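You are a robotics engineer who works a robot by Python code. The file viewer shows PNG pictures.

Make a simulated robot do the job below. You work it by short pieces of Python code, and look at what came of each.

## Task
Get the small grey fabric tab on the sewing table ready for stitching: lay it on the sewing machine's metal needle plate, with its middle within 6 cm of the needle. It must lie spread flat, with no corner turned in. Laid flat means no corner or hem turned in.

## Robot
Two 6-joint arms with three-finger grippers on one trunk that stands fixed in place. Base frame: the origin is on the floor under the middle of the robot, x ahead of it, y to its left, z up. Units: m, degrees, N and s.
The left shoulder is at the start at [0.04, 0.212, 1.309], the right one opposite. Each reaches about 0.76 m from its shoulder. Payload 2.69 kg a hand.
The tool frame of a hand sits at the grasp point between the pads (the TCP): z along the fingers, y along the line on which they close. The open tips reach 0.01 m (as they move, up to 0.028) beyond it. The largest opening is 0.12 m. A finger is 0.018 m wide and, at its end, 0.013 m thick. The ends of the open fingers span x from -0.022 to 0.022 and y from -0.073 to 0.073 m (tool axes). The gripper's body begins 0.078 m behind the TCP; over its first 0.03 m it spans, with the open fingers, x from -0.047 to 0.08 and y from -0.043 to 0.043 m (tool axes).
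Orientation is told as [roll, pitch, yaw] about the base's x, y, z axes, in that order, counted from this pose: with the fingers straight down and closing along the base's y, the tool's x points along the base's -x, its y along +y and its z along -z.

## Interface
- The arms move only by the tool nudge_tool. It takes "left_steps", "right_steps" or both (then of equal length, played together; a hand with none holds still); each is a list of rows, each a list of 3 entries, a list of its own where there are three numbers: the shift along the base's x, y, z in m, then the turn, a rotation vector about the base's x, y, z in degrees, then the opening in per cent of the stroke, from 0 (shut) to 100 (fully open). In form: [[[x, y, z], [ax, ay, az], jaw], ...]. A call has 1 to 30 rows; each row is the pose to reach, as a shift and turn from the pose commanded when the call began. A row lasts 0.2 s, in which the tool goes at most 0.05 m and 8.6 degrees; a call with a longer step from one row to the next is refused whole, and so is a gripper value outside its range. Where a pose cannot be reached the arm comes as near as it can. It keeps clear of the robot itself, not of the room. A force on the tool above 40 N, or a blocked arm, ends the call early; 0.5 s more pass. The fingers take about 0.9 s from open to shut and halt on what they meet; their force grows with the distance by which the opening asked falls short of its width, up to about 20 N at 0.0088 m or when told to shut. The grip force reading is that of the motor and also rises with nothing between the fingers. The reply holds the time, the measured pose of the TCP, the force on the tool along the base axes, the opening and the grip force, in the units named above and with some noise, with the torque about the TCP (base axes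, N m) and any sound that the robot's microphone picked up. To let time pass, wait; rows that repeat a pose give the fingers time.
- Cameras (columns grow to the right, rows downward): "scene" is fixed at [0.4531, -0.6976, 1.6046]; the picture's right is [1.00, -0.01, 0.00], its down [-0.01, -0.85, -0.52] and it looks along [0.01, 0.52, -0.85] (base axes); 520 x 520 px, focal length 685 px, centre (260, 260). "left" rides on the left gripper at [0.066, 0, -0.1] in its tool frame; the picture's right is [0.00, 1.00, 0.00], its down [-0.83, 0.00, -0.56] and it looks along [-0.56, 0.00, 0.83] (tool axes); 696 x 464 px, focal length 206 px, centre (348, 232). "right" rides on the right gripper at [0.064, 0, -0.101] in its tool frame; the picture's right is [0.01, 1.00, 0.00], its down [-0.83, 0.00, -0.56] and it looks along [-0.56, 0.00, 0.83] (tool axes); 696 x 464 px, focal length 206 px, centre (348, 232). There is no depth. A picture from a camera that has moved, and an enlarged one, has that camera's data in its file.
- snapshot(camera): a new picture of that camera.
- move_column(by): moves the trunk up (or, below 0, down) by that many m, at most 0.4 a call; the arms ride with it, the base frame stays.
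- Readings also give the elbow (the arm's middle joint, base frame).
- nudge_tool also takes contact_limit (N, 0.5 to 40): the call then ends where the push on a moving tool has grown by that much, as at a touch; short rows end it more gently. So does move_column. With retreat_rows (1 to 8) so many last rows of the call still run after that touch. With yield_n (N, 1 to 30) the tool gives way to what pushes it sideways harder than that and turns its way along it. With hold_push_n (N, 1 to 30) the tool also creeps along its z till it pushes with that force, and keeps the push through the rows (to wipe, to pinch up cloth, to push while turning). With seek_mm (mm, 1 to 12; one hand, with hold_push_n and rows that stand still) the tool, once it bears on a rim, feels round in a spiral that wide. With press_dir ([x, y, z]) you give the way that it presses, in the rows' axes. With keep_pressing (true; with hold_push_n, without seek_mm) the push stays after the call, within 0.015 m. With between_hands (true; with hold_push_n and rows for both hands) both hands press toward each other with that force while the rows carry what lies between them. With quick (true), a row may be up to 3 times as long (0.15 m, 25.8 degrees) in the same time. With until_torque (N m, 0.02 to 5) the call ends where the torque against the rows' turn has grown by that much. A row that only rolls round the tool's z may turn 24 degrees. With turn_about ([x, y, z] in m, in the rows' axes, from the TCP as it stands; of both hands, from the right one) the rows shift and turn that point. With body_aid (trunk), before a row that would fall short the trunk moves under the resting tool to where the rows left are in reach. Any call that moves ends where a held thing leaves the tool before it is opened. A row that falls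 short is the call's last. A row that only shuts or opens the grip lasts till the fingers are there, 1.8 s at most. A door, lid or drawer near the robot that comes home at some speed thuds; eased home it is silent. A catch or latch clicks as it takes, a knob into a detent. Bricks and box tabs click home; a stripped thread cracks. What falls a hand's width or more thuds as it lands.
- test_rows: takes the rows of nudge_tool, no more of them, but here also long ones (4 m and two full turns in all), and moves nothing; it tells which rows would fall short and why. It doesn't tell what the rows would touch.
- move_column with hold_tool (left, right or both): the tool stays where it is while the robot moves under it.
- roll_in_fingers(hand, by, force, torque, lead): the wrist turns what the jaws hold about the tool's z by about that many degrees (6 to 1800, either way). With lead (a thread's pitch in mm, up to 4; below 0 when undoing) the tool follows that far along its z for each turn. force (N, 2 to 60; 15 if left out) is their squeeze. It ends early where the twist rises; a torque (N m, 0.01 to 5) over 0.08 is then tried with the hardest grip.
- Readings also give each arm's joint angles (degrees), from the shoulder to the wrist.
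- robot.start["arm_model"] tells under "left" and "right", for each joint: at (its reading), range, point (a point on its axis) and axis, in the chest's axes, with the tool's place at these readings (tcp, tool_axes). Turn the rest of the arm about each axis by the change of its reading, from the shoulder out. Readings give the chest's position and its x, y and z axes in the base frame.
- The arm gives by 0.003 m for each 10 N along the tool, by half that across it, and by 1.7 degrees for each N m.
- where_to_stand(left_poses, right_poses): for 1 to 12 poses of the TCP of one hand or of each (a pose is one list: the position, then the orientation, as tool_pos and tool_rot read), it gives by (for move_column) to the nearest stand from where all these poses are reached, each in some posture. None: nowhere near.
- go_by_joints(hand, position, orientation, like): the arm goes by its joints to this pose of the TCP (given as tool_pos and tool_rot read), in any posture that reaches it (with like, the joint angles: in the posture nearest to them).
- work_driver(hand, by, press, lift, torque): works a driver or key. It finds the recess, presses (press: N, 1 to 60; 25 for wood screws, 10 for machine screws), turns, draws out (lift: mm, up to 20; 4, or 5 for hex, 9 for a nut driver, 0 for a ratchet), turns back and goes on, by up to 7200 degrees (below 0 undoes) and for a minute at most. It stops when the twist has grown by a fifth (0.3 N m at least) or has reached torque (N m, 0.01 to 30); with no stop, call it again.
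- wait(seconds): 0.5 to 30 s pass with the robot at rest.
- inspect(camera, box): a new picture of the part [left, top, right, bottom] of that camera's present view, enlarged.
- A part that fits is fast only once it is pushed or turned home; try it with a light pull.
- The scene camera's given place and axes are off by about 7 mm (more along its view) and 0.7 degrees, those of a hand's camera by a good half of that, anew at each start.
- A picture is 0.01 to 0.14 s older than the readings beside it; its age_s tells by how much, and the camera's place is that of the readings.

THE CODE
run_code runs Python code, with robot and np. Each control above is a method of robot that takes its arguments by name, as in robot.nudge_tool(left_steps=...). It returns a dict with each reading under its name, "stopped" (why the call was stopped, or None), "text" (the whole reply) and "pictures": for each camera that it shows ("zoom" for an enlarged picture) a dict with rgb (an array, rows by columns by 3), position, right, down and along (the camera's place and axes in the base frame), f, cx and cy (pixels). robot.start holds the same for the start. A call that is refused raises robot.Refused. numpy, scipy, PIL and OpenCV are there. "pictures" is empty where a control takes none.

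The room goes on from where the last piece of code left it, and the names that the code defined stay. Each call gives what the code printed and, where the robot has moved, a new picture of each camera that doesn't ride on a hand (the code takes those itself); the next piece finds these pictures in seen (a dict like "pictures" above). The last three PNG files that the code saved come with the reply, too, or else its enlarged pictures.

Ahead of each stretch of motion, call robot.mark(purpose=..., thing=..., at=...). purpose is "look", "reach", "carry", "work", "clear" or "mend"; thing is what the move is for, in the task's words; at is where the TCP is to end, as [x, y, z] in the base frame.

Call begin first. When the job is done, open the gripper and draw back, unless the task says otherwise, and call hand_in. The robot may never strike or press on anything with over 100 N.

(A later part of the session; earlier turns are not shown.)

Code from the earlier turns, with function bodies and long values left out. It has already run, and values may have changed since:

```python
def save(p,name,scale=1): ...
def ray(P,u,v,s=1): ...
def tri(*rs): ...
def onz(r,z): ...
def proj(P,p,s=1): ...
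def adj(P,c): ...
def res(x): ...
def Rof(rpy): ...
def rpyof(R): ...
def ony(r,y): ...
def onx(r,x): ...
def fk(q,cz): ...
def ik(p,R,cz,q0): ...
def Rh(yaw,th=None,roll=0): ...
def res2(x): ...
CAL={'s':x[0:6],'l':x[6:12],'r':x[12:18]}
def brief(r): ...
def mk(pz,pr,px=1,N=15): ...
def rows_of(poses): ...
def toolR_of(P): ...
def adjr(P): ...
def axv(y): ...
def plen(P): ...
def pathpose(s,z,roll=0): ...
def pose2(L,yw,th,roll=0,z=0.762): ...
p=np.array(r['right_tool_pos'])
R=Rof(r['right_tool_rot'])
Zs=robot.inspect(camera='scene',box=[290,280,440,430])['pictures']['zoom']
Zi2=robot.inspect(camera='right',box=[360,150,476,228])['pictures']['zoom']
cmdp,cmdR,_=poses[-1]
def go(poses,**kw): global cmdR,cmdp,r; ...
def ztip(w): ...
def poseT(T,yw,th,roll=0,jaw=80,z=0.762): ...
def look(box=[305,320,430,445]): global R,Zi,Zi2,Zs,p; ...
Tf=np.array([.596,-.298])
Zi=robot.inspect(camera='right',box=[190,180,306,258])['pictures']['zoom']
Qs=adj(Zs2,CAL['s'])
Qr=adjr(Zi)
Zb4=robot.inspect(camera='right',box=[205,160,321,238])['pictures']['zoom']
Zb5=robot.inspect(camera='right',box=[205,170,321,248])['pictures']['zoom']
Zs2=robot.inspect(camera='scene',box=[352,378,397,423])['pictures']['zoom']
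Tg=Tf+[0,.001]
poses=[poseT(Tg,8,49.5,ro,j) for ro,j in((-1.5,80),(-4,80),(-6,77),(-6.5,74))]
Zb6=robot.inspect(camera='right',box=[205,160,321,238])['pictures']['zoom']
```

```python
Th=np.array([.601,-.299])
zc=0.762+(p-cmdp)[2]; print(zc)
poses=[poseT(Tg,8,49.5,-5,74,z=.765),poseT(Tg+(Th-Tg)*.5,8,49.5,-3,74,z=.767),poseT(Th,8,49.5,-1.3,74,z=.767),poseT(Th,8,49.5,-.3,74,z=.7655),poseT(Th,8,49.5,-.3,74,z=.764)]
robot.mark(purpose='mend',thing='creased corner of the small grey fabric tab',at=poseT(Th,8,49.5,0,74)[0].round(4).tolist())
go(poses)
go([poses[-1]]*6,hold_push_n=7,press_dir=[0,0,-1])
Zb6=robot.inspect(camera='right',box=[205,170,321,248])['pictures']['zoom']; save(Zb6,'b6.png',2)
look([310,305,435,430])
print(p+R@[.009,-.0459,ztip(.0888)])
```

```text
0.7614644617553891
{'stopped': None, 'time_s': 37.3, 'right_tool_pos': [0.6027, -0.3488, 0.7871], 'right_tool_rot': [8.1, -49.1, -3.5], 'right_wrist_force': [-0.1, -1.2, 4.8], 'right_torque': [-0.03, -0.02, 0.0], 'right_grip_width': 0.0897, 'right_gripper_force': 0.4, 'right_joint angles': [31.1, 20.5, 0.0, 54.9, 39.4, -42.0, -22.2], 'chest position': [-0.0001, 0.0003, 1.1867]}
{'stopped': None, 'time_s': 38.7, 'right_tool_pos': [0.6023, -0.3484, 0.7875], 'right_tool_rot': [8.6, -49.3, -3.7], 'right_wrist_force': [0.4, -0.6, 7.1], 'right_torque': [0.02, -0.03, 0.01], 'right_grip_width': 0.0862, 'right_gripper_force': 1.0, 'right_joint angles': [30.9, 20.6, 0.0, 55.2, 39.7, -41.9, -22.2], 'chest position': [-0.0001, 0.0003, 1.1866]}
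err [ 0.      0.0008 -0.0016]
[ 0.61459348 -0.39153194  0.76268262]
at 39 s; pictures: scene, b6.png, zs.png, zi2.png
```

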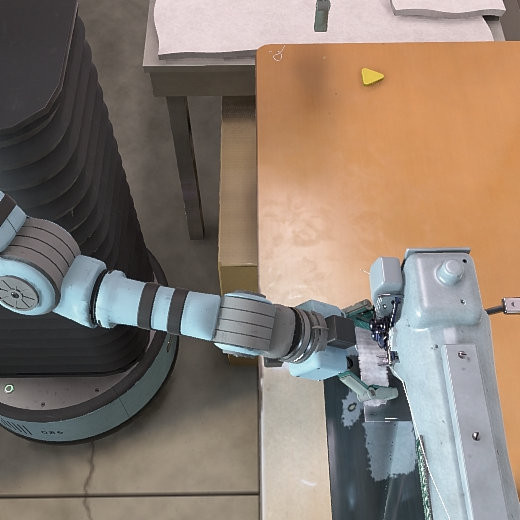

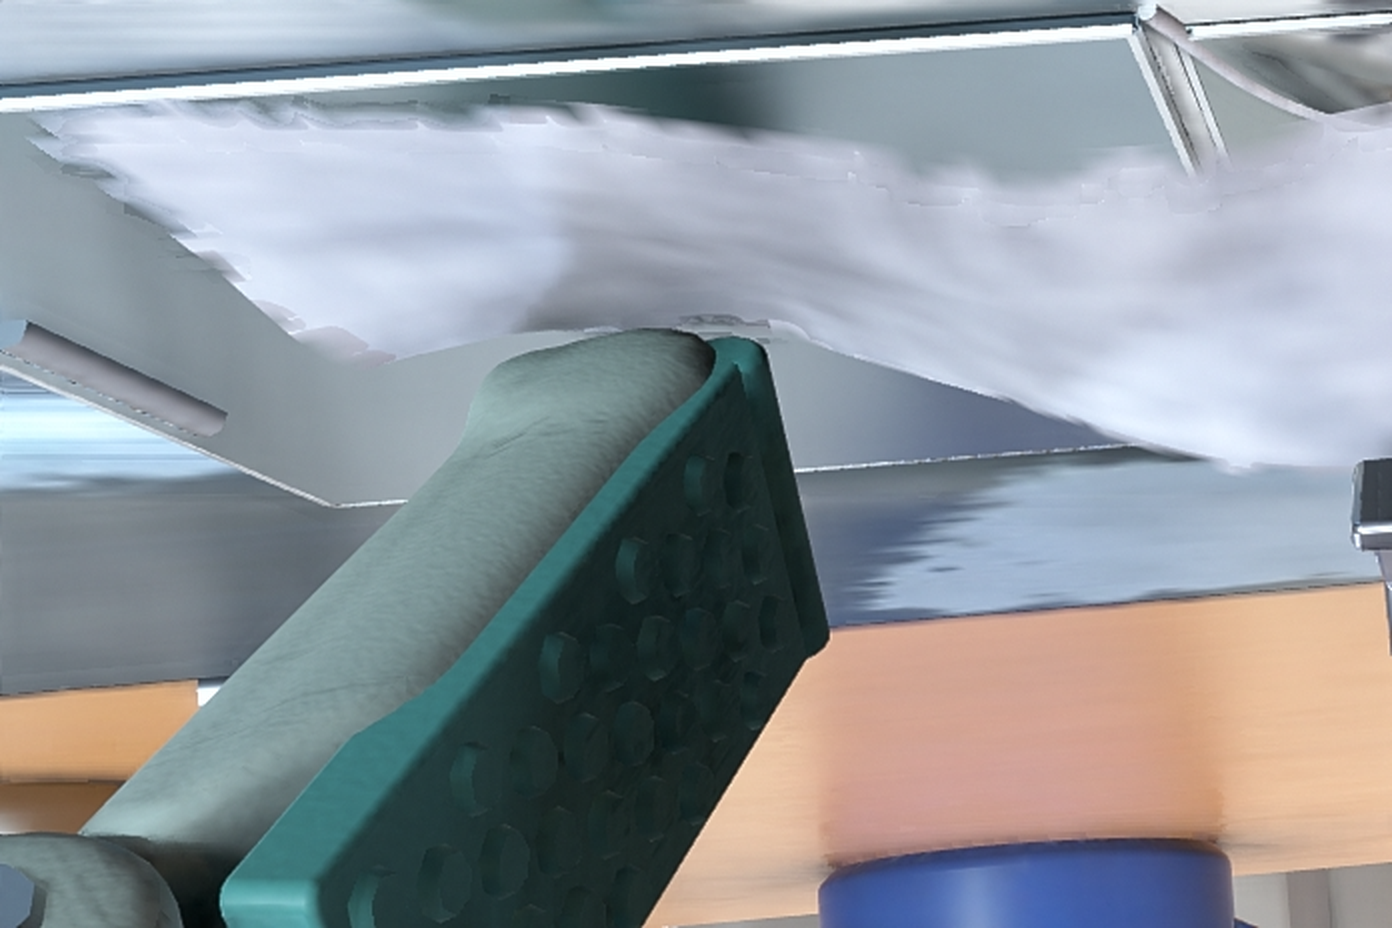

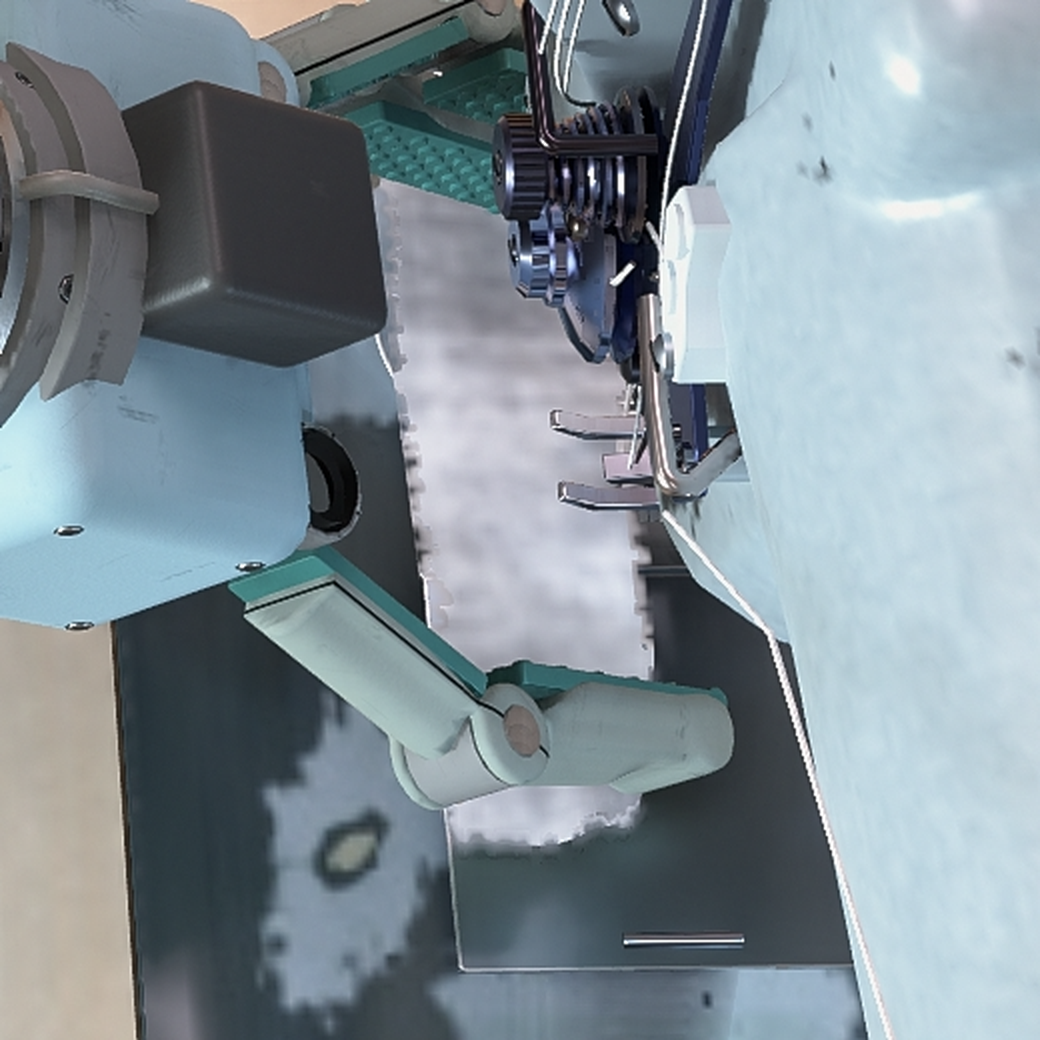

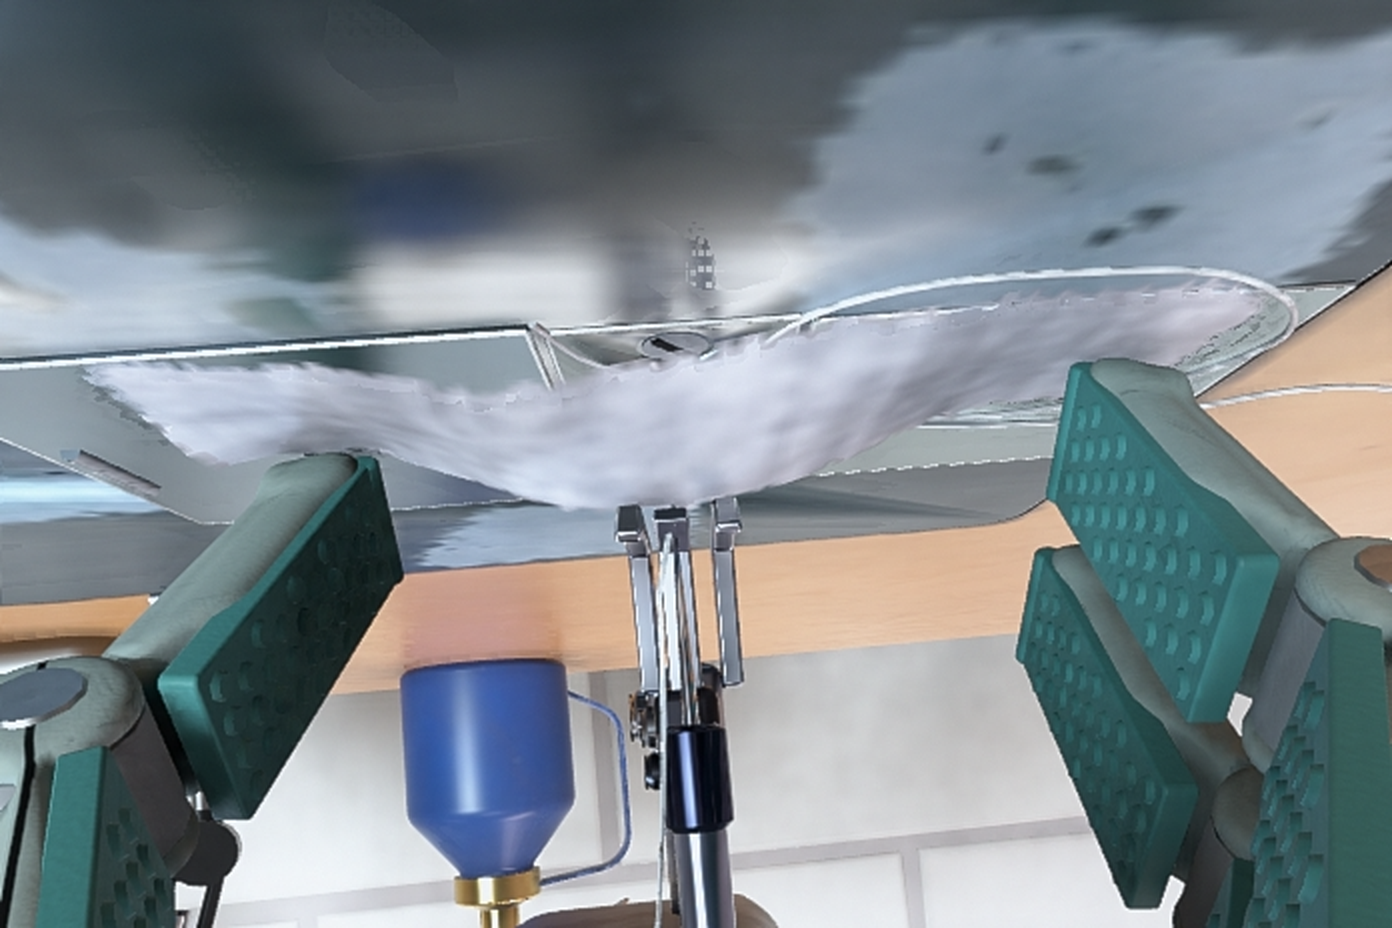

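```python
robot.mark(purpose='work',thing='smooth the small grey fabric tab flat',at=poseT(Th,8,49.5,0,78)[0].round(4).tolist())
Ti=Th+[0,.0012]
poses=[poseT(Th,8,49.5,-.3,75,z=.764)]+[poseT(Ti,8,49.5,-.3,78,z=.764)]*3
go(poses,hold_push_n=4,press_dir=[0,0,-1])
Zb6=robot.inspect(camera='right',box=[190,120,480,280])['pictures']['zoom']; save(Zb6,'b6.png',2)
poses=[(cmdp+[0,0,h],cmdR,78) for h in(.003,.008,.012)]
robot.mark(purpose='clear',thing='small grey fabric tab',at=poses[-1][0].round(4).tolist())
go(poses)
look([310,305,435,430])
```

```text
{'stopped': None, 'time_s': 39.9, 'right_tool_pos': [0.6038, -0.3495, 0.787], 'right_tool_rot': [8.4, -49.4, -3.4], 'right_wrist_force': [-0.9, -0.4, 5.4], 'right_torque': [-0.03, -0.04, 0.02], 'right_grip_width': 0.0939, 'right_gripper_force': 0.5, 'right_joint angles': [31.2, 20.5, 0.0, 54.2, 40.0, -41.3, -22.9], 'chest position': [0.0001, 0.0002, 1.1866]}
{'stopped': None, 'time_s': 40.8, 'right_tool_pos': [0.6031, -0.349, 0.7965], 'right_tool_rot': [8.4, -49.2, -3.4], 'right_wrist_force': [-0.4, 0.0, -0.3], 'right_torque': [0.01, 0.0, -0.02], 'right_grip_width': 0.0935, 'right_gripper_force': 0.0, 'right_joint angles': [30.9, 21.0, 0.0, 57.4, 38.7, -43.8, -20.4], 'chest position': [0.0007, -0.0002, 1.1866]}
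err [-0.0005  0.0012 -0.0038]
at 41 s; pictures: scene, b6.png, zs.png, zi2.png
```

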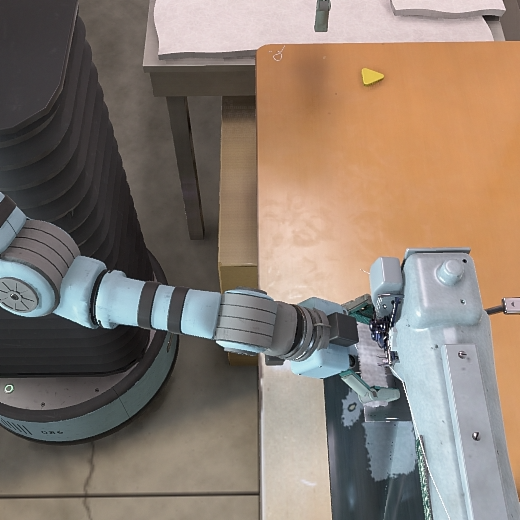

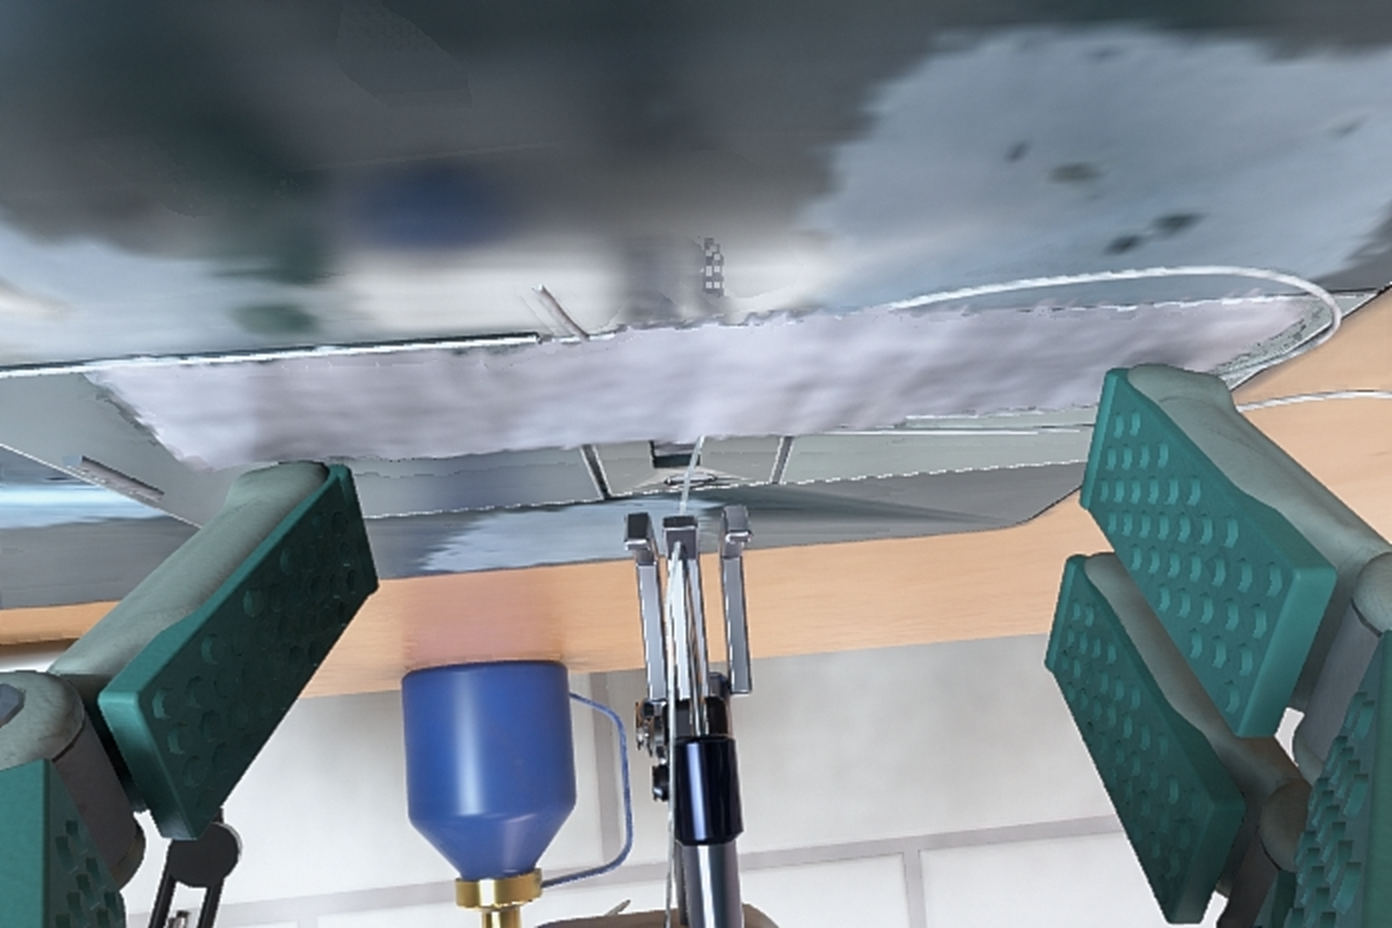

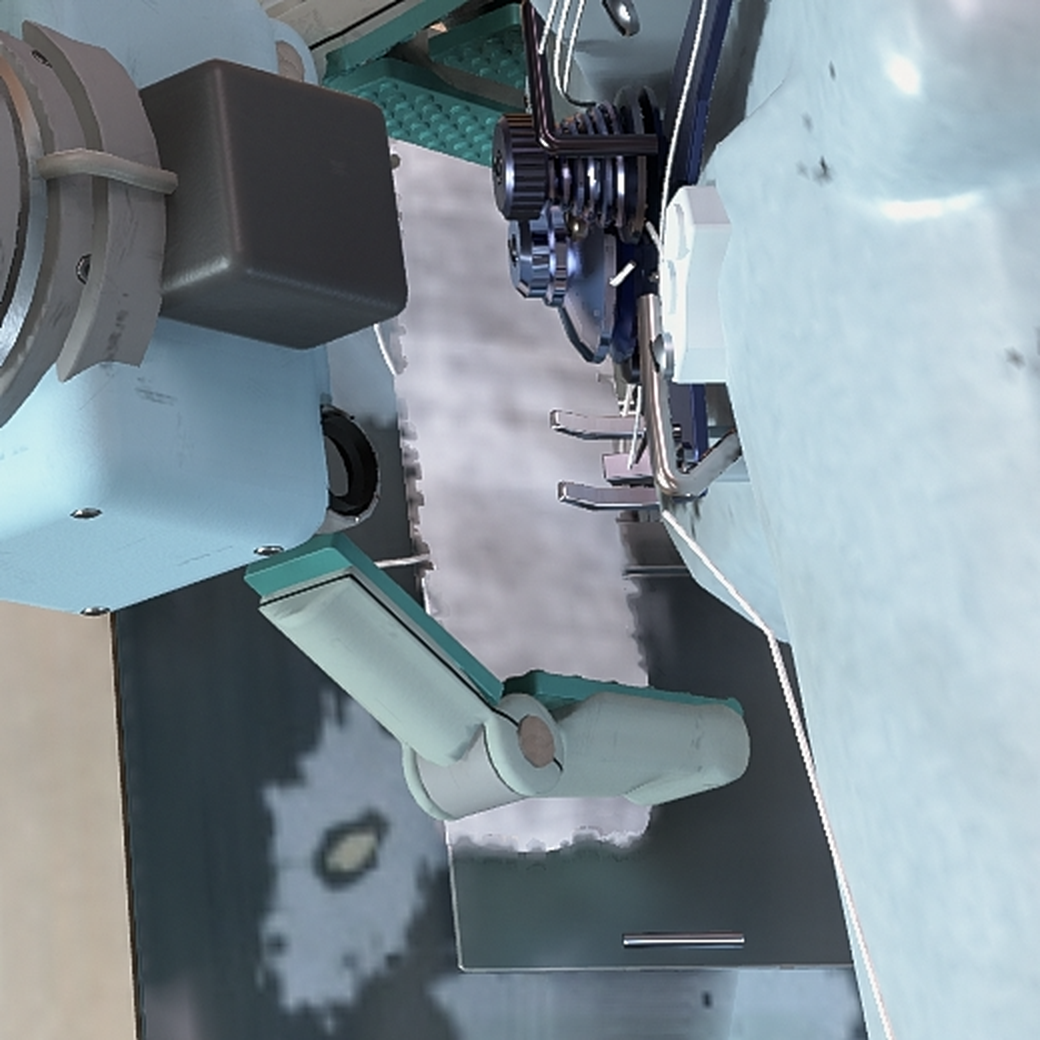

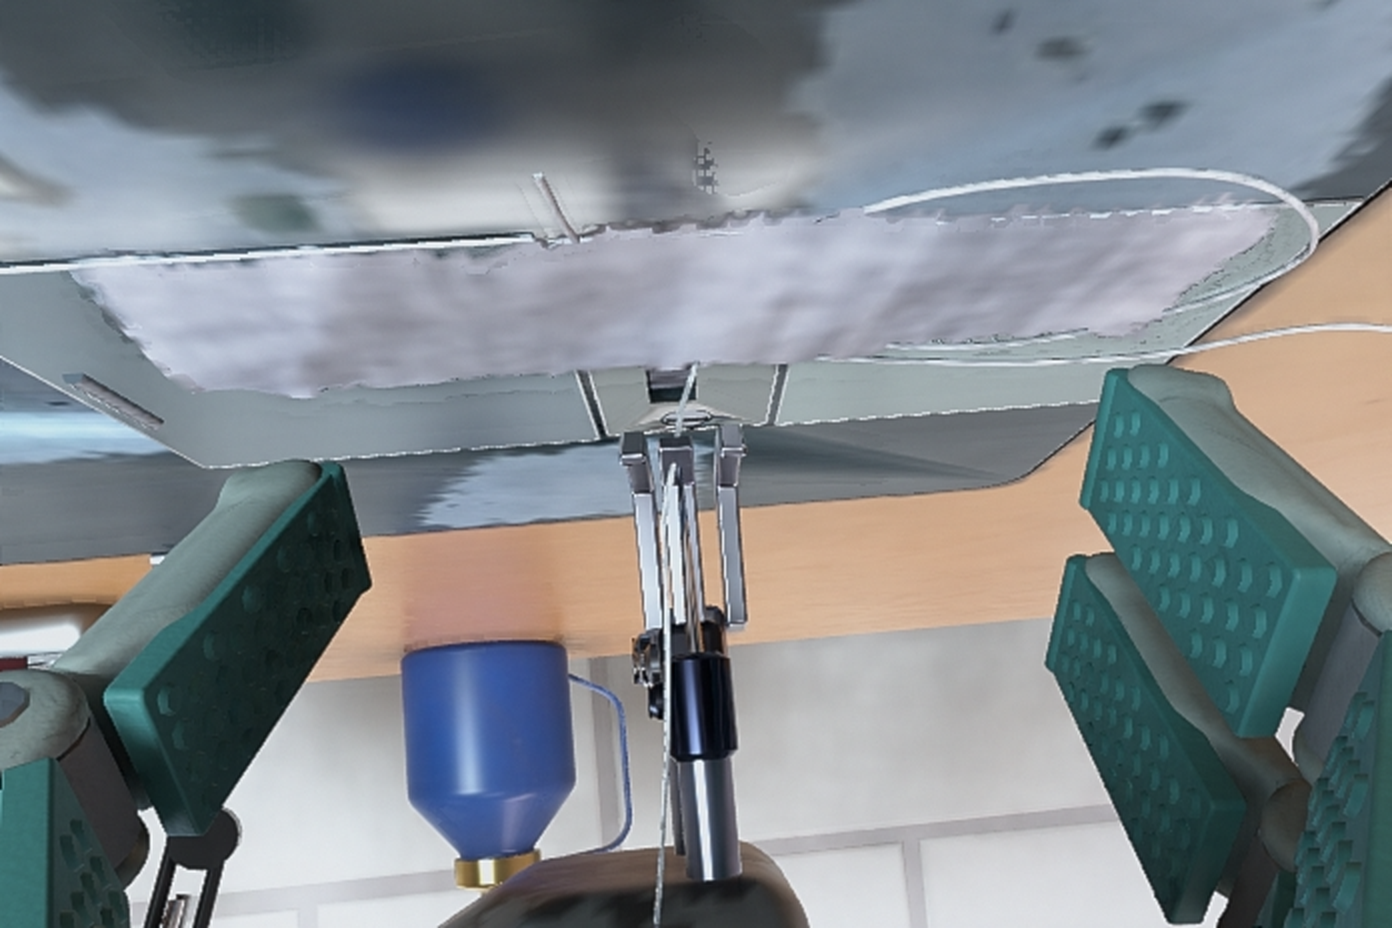

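```python
Zb6=robot.inspect(camera='right',box=[195,150,311,228])['pictures']['zoom']; save(Zb6,'b6.png',2)
Zt=robot.inspect(camera='right',box=[270,130,386,208])['pictures']['zoom']; save(Zt,'zt.png',2)
Q=adjr(Zi2)
for u,v in((538,176),(575,238),(535,241),(868,210),(1000,184),(1150,172),(1260,185),(1315,235),(1350,203)): print(onz(ray(Q,u,v,2),.7612).round(4))
Q=adj(Zs,CAL['s'])
for u,v in((378,565),(428,559)): print(onz(ray(Q,u,v,2),.7612).round(4))
print(tri(ray(Q,428,559,2),ray(adjr(Zi2),575,238,2)))
```

```text
[ 0.5746 -0.3626  0.7612]
[ 0.586  -0.3607  0.7612]
[ 0.5861 -0.3647  0.7612]
[ 0.5838 -0.3307  0.7612]
[ 0.5803 -0.318   0.7612]
[ 0.5797 -0.3029  0.7612]
[ 0.5834 -0.2893  0.7612]
[ 0.5953 -0.2755  0.7612]
[ 0.5883 -0.276   0.7612]
[ 0.5768 -0.363   0.7612]
[ 0.5848 -0.3621  0.7612]
(array([ 0.5851, -0.3613,  0.7613]), [0.0008, 0.0008])
at 41 s; pictures: b6.png, zt.png
```

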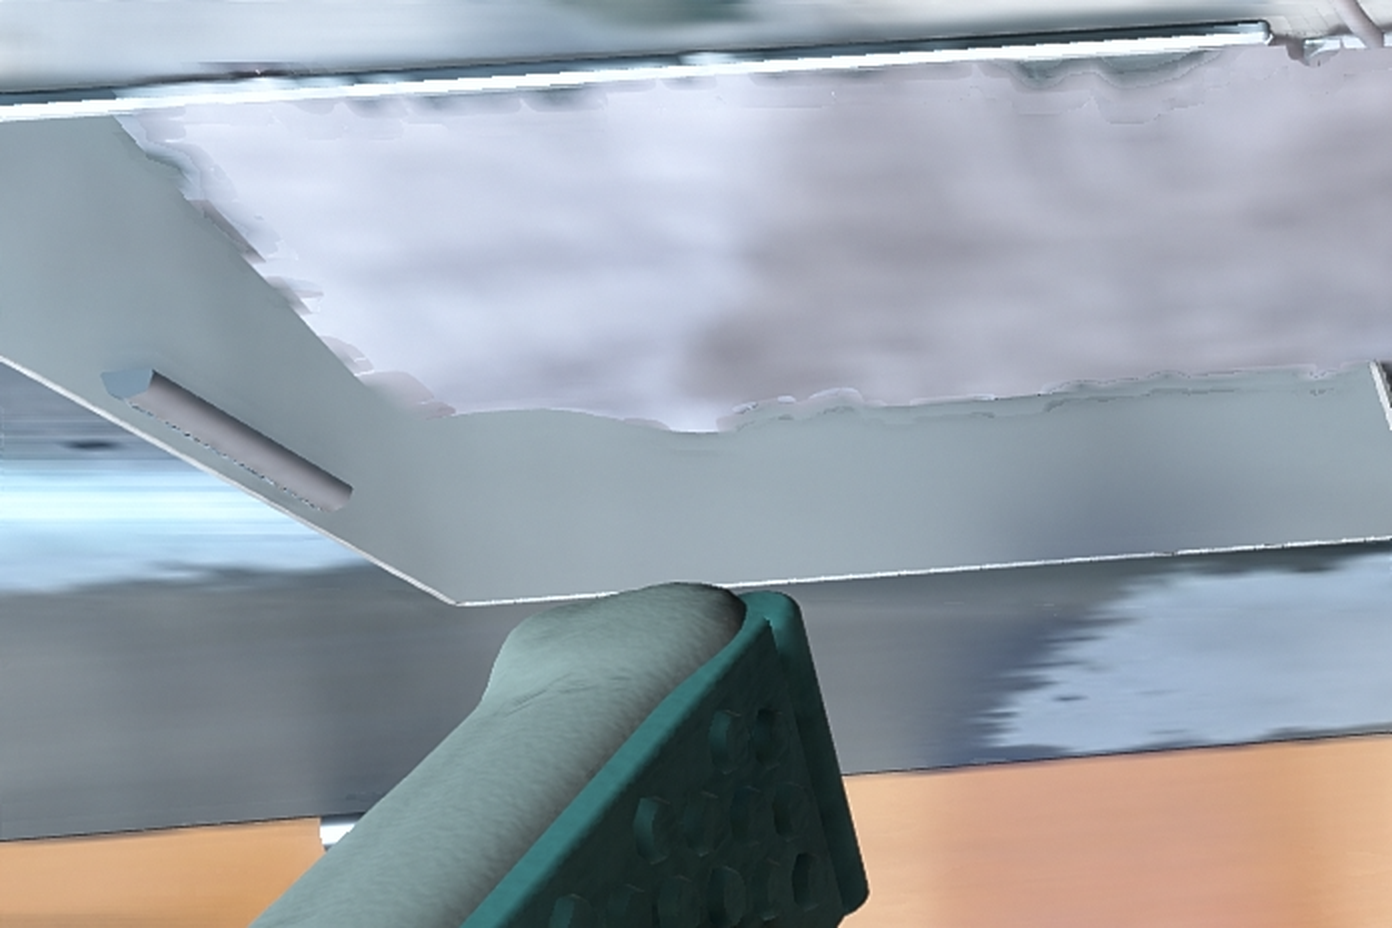

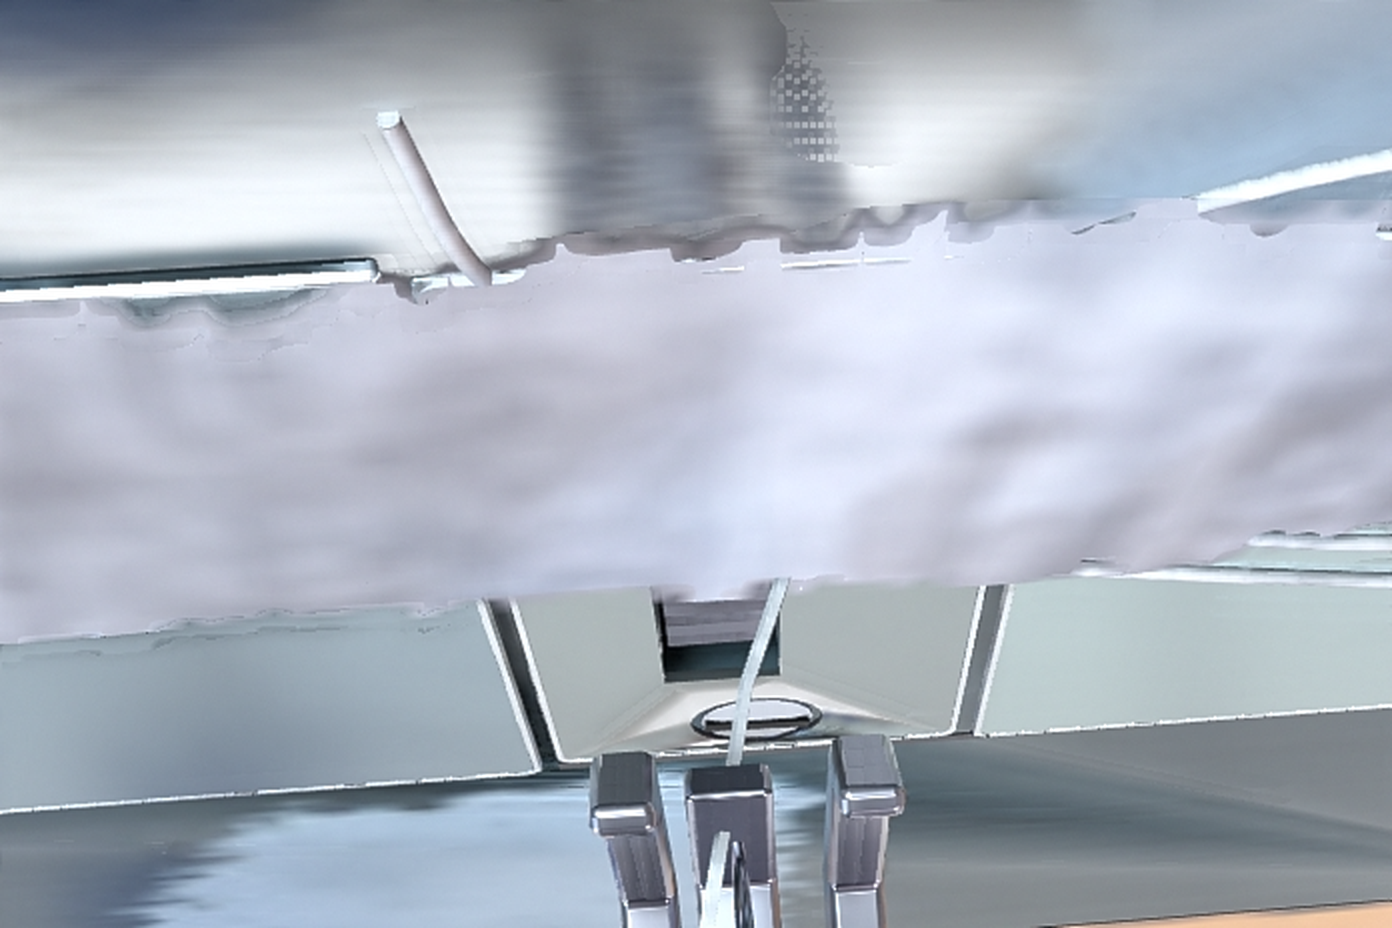

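```python
cmdp=cmdp+[0,0,-0.0033]
Tk=np.array([.576,-.3627])
way=[(.596,-.298,.774,8,-1),(.585,-.301,.775,7.5,-2),(.574,-.311,.775,7,-3),(.569,-.328,.775,6,-4),(.569,-.346,.774,5,-4.5),(.572,-.358,.771,4,-4.5),(.575,-.362,.767,4,-4.5),(Tk[0],Tk[1],.7645,4,-4.5)]
poses=[poseT((a,b),yw,49.5,ro,78,z=z) for a,b,z,yw,ro in way]
print(robot.test_rows(right_steps=rows_of(poses))['text'])
robot.mark(purpose='mend',thing='thread tail dragged along by the tab',at=poseT(Tk,4,49.5,-4.5,78,z=.761)[0].round(4).tolist())
go(poses)
look([310,305,435,430])
Zt=robot.inspect(camera='right',box=[370,135,486,213])['pictures']['zoom']; save(Zt,'zt.png',2)
print(p+R@[.0219,.0468+.0031,ztip(.0936)-.0005])
```

```text
every row is in reach
{'stopped': None, 'time_s': 42.7, 'right_tool_pos': [0.5742, -0.4148, 0.7919], 'right_tool_rot': [2.0, -49.5, -2.2], 'right_wrist_force': [-0.3, -0.6, 0.4], 'right_torque': [0.01, -0.02, 0.0], 'right_grip_width': 0.0935, 'right_gripper_force': 0.1, 'right_joint angles': [25.8, 27.7, 0.0, 60.3, 40.5, -41.3, -19.3], 'chest position': [0.0005, 0.0002, 1.1864]}
err [-0.0006 -0.0016 -0.0006]
[ 0.57518053 -0.3642609   0.76391975]
at 43 s; pictures: scene, zs.png, zi2.png, zt.png
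```

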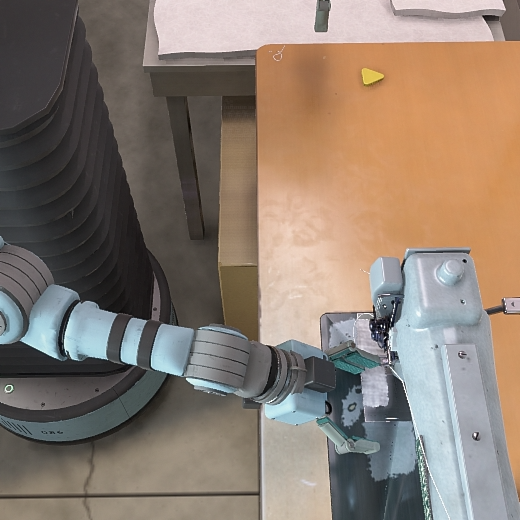

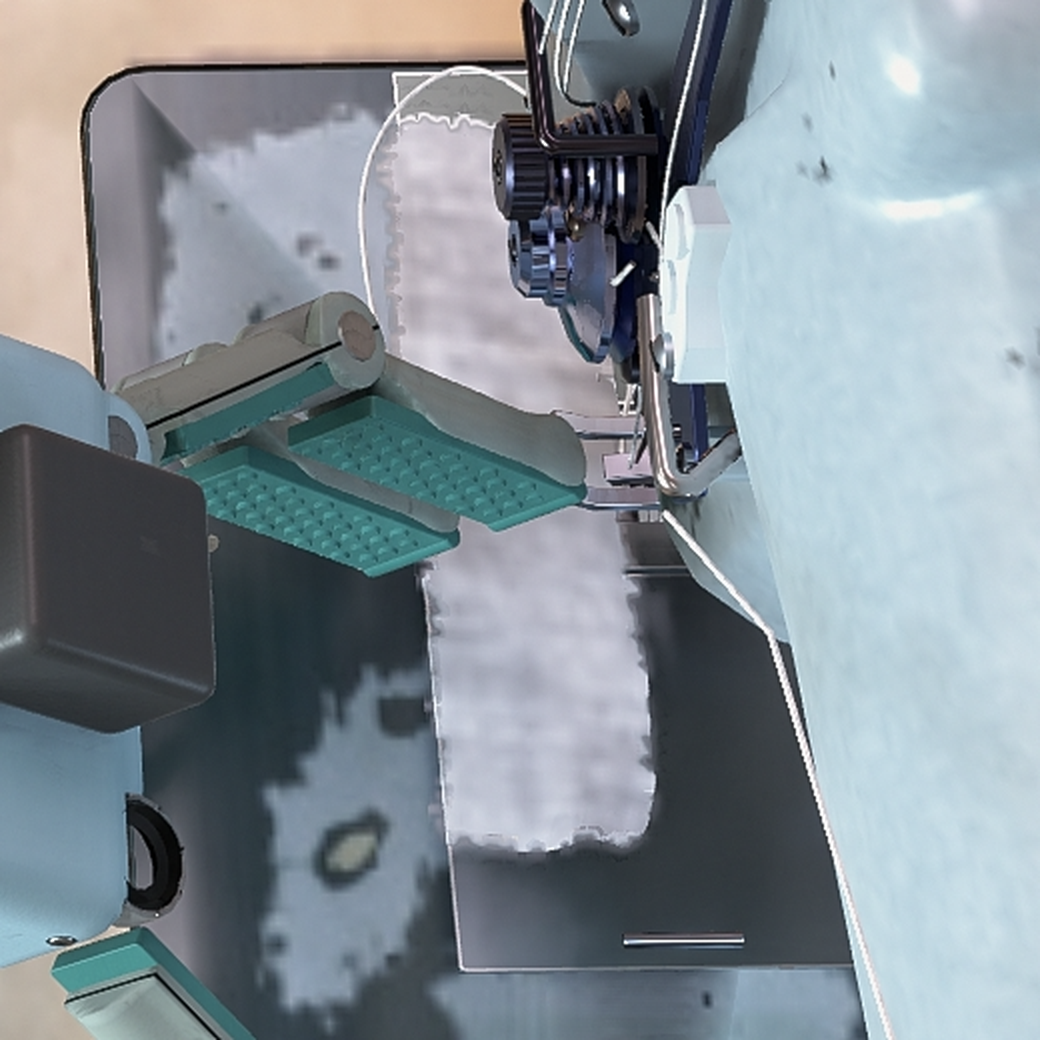

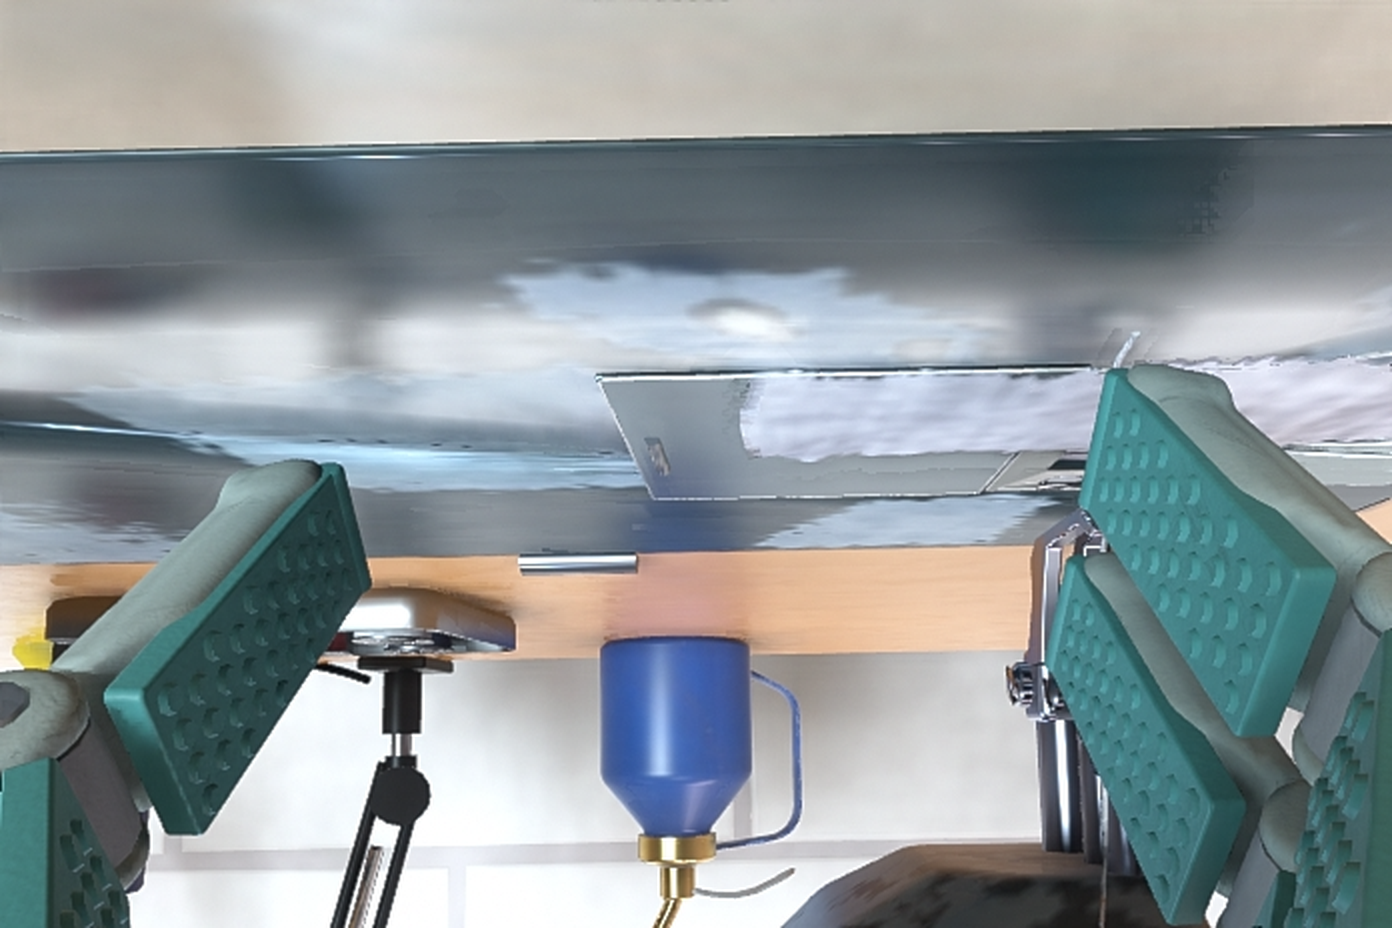

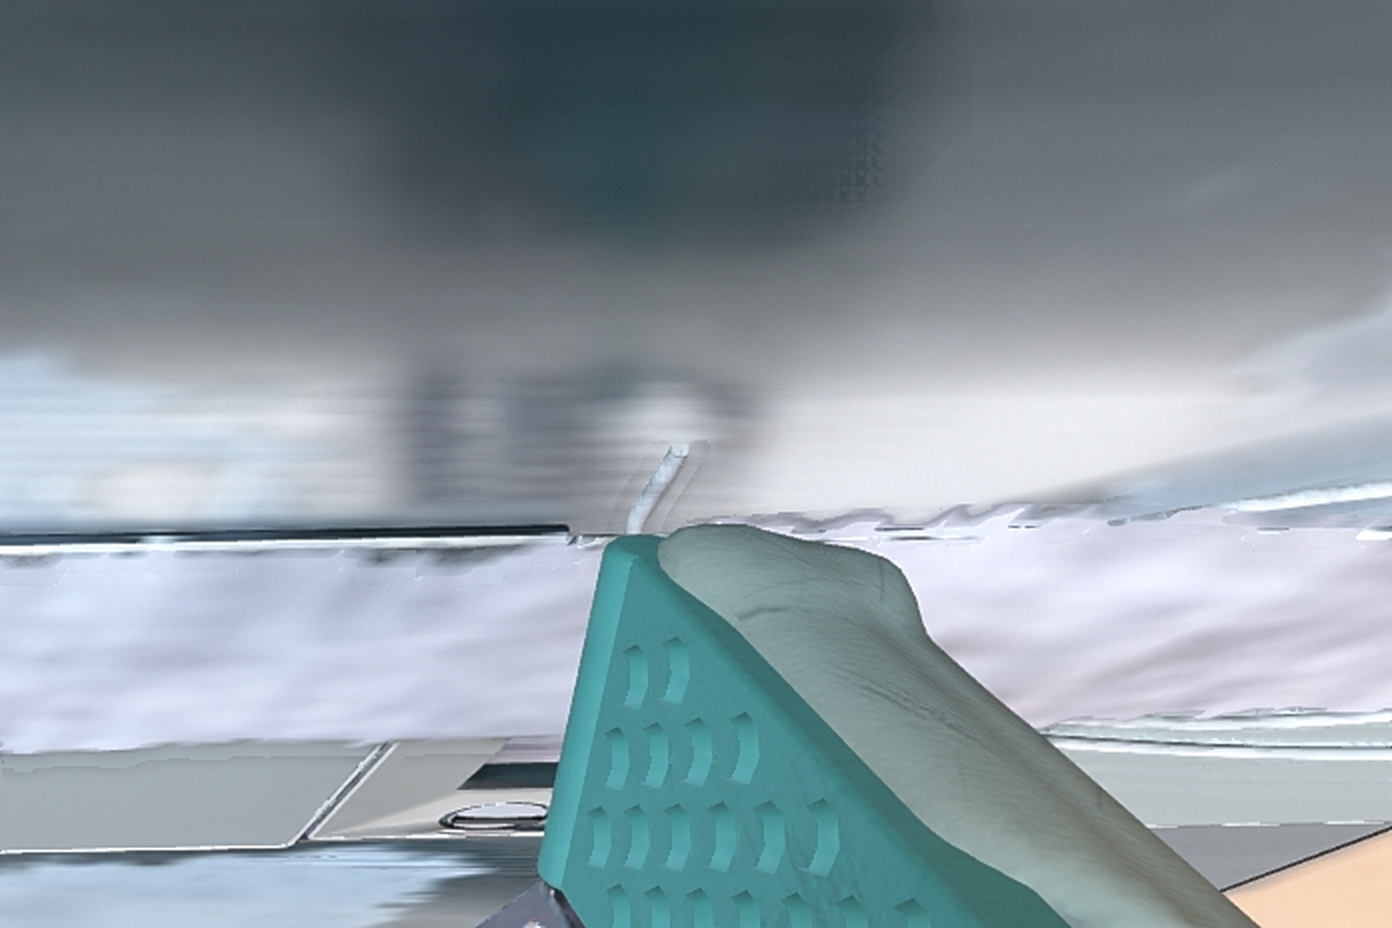

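```python
Zref=Zs
Tk2=Tk+[0,.001]
ZT=.7615
poses=[poseT(Tk2,4,49.5,-3.5,78,z=z) for z in(.763,ZT,ZT,ZT,ZT)]+[poseT(Tk2+[-d,d*.15],4,49.5,-3.5,78,z=ZT) for d in(.001,.004,.008,.012,.015,.016)]
go(poses,hold_push_n=2.5,press_dir=[0,0,-1])
Tk3=Tk2+[-.016,.0024]
look([310,305,435,430])
Zt=robot.inspect(camera='right',box=[350,150,500,250])['pictures']['zoom']; save(Zt,'zt.png',2)
print(p+R@[.0219,.0468+.0031,ztip(.0936)-.0005])
```

```text
{'stopped': None, 'time_s': 45.2, 'right_tool_pos': [0.56, -0.4114, 0.7869], 'right_tool_rot': [3.5, -49.6, -3.6], 'right_wrist_force': [1.3, -0.8, 2.7], 'right_torque': [0.16, -0.04, -0.07], 'right_grip_width': 0.0935, 'right_gripper_force': 0.4, 'right_joint angles': [21.7, 28.8, 0.0, 64.8, 41.5, -41.3, -16.7], 'chest position': [0.0001, 0.0004, 1.1864]}
err [ 0.0012 -0.0011 -0.0018]
[ 0.56128129 -0.36040108  0.75977943]
at 45 s; pictures: scene, zs.png, zi2.png, zt.png
```

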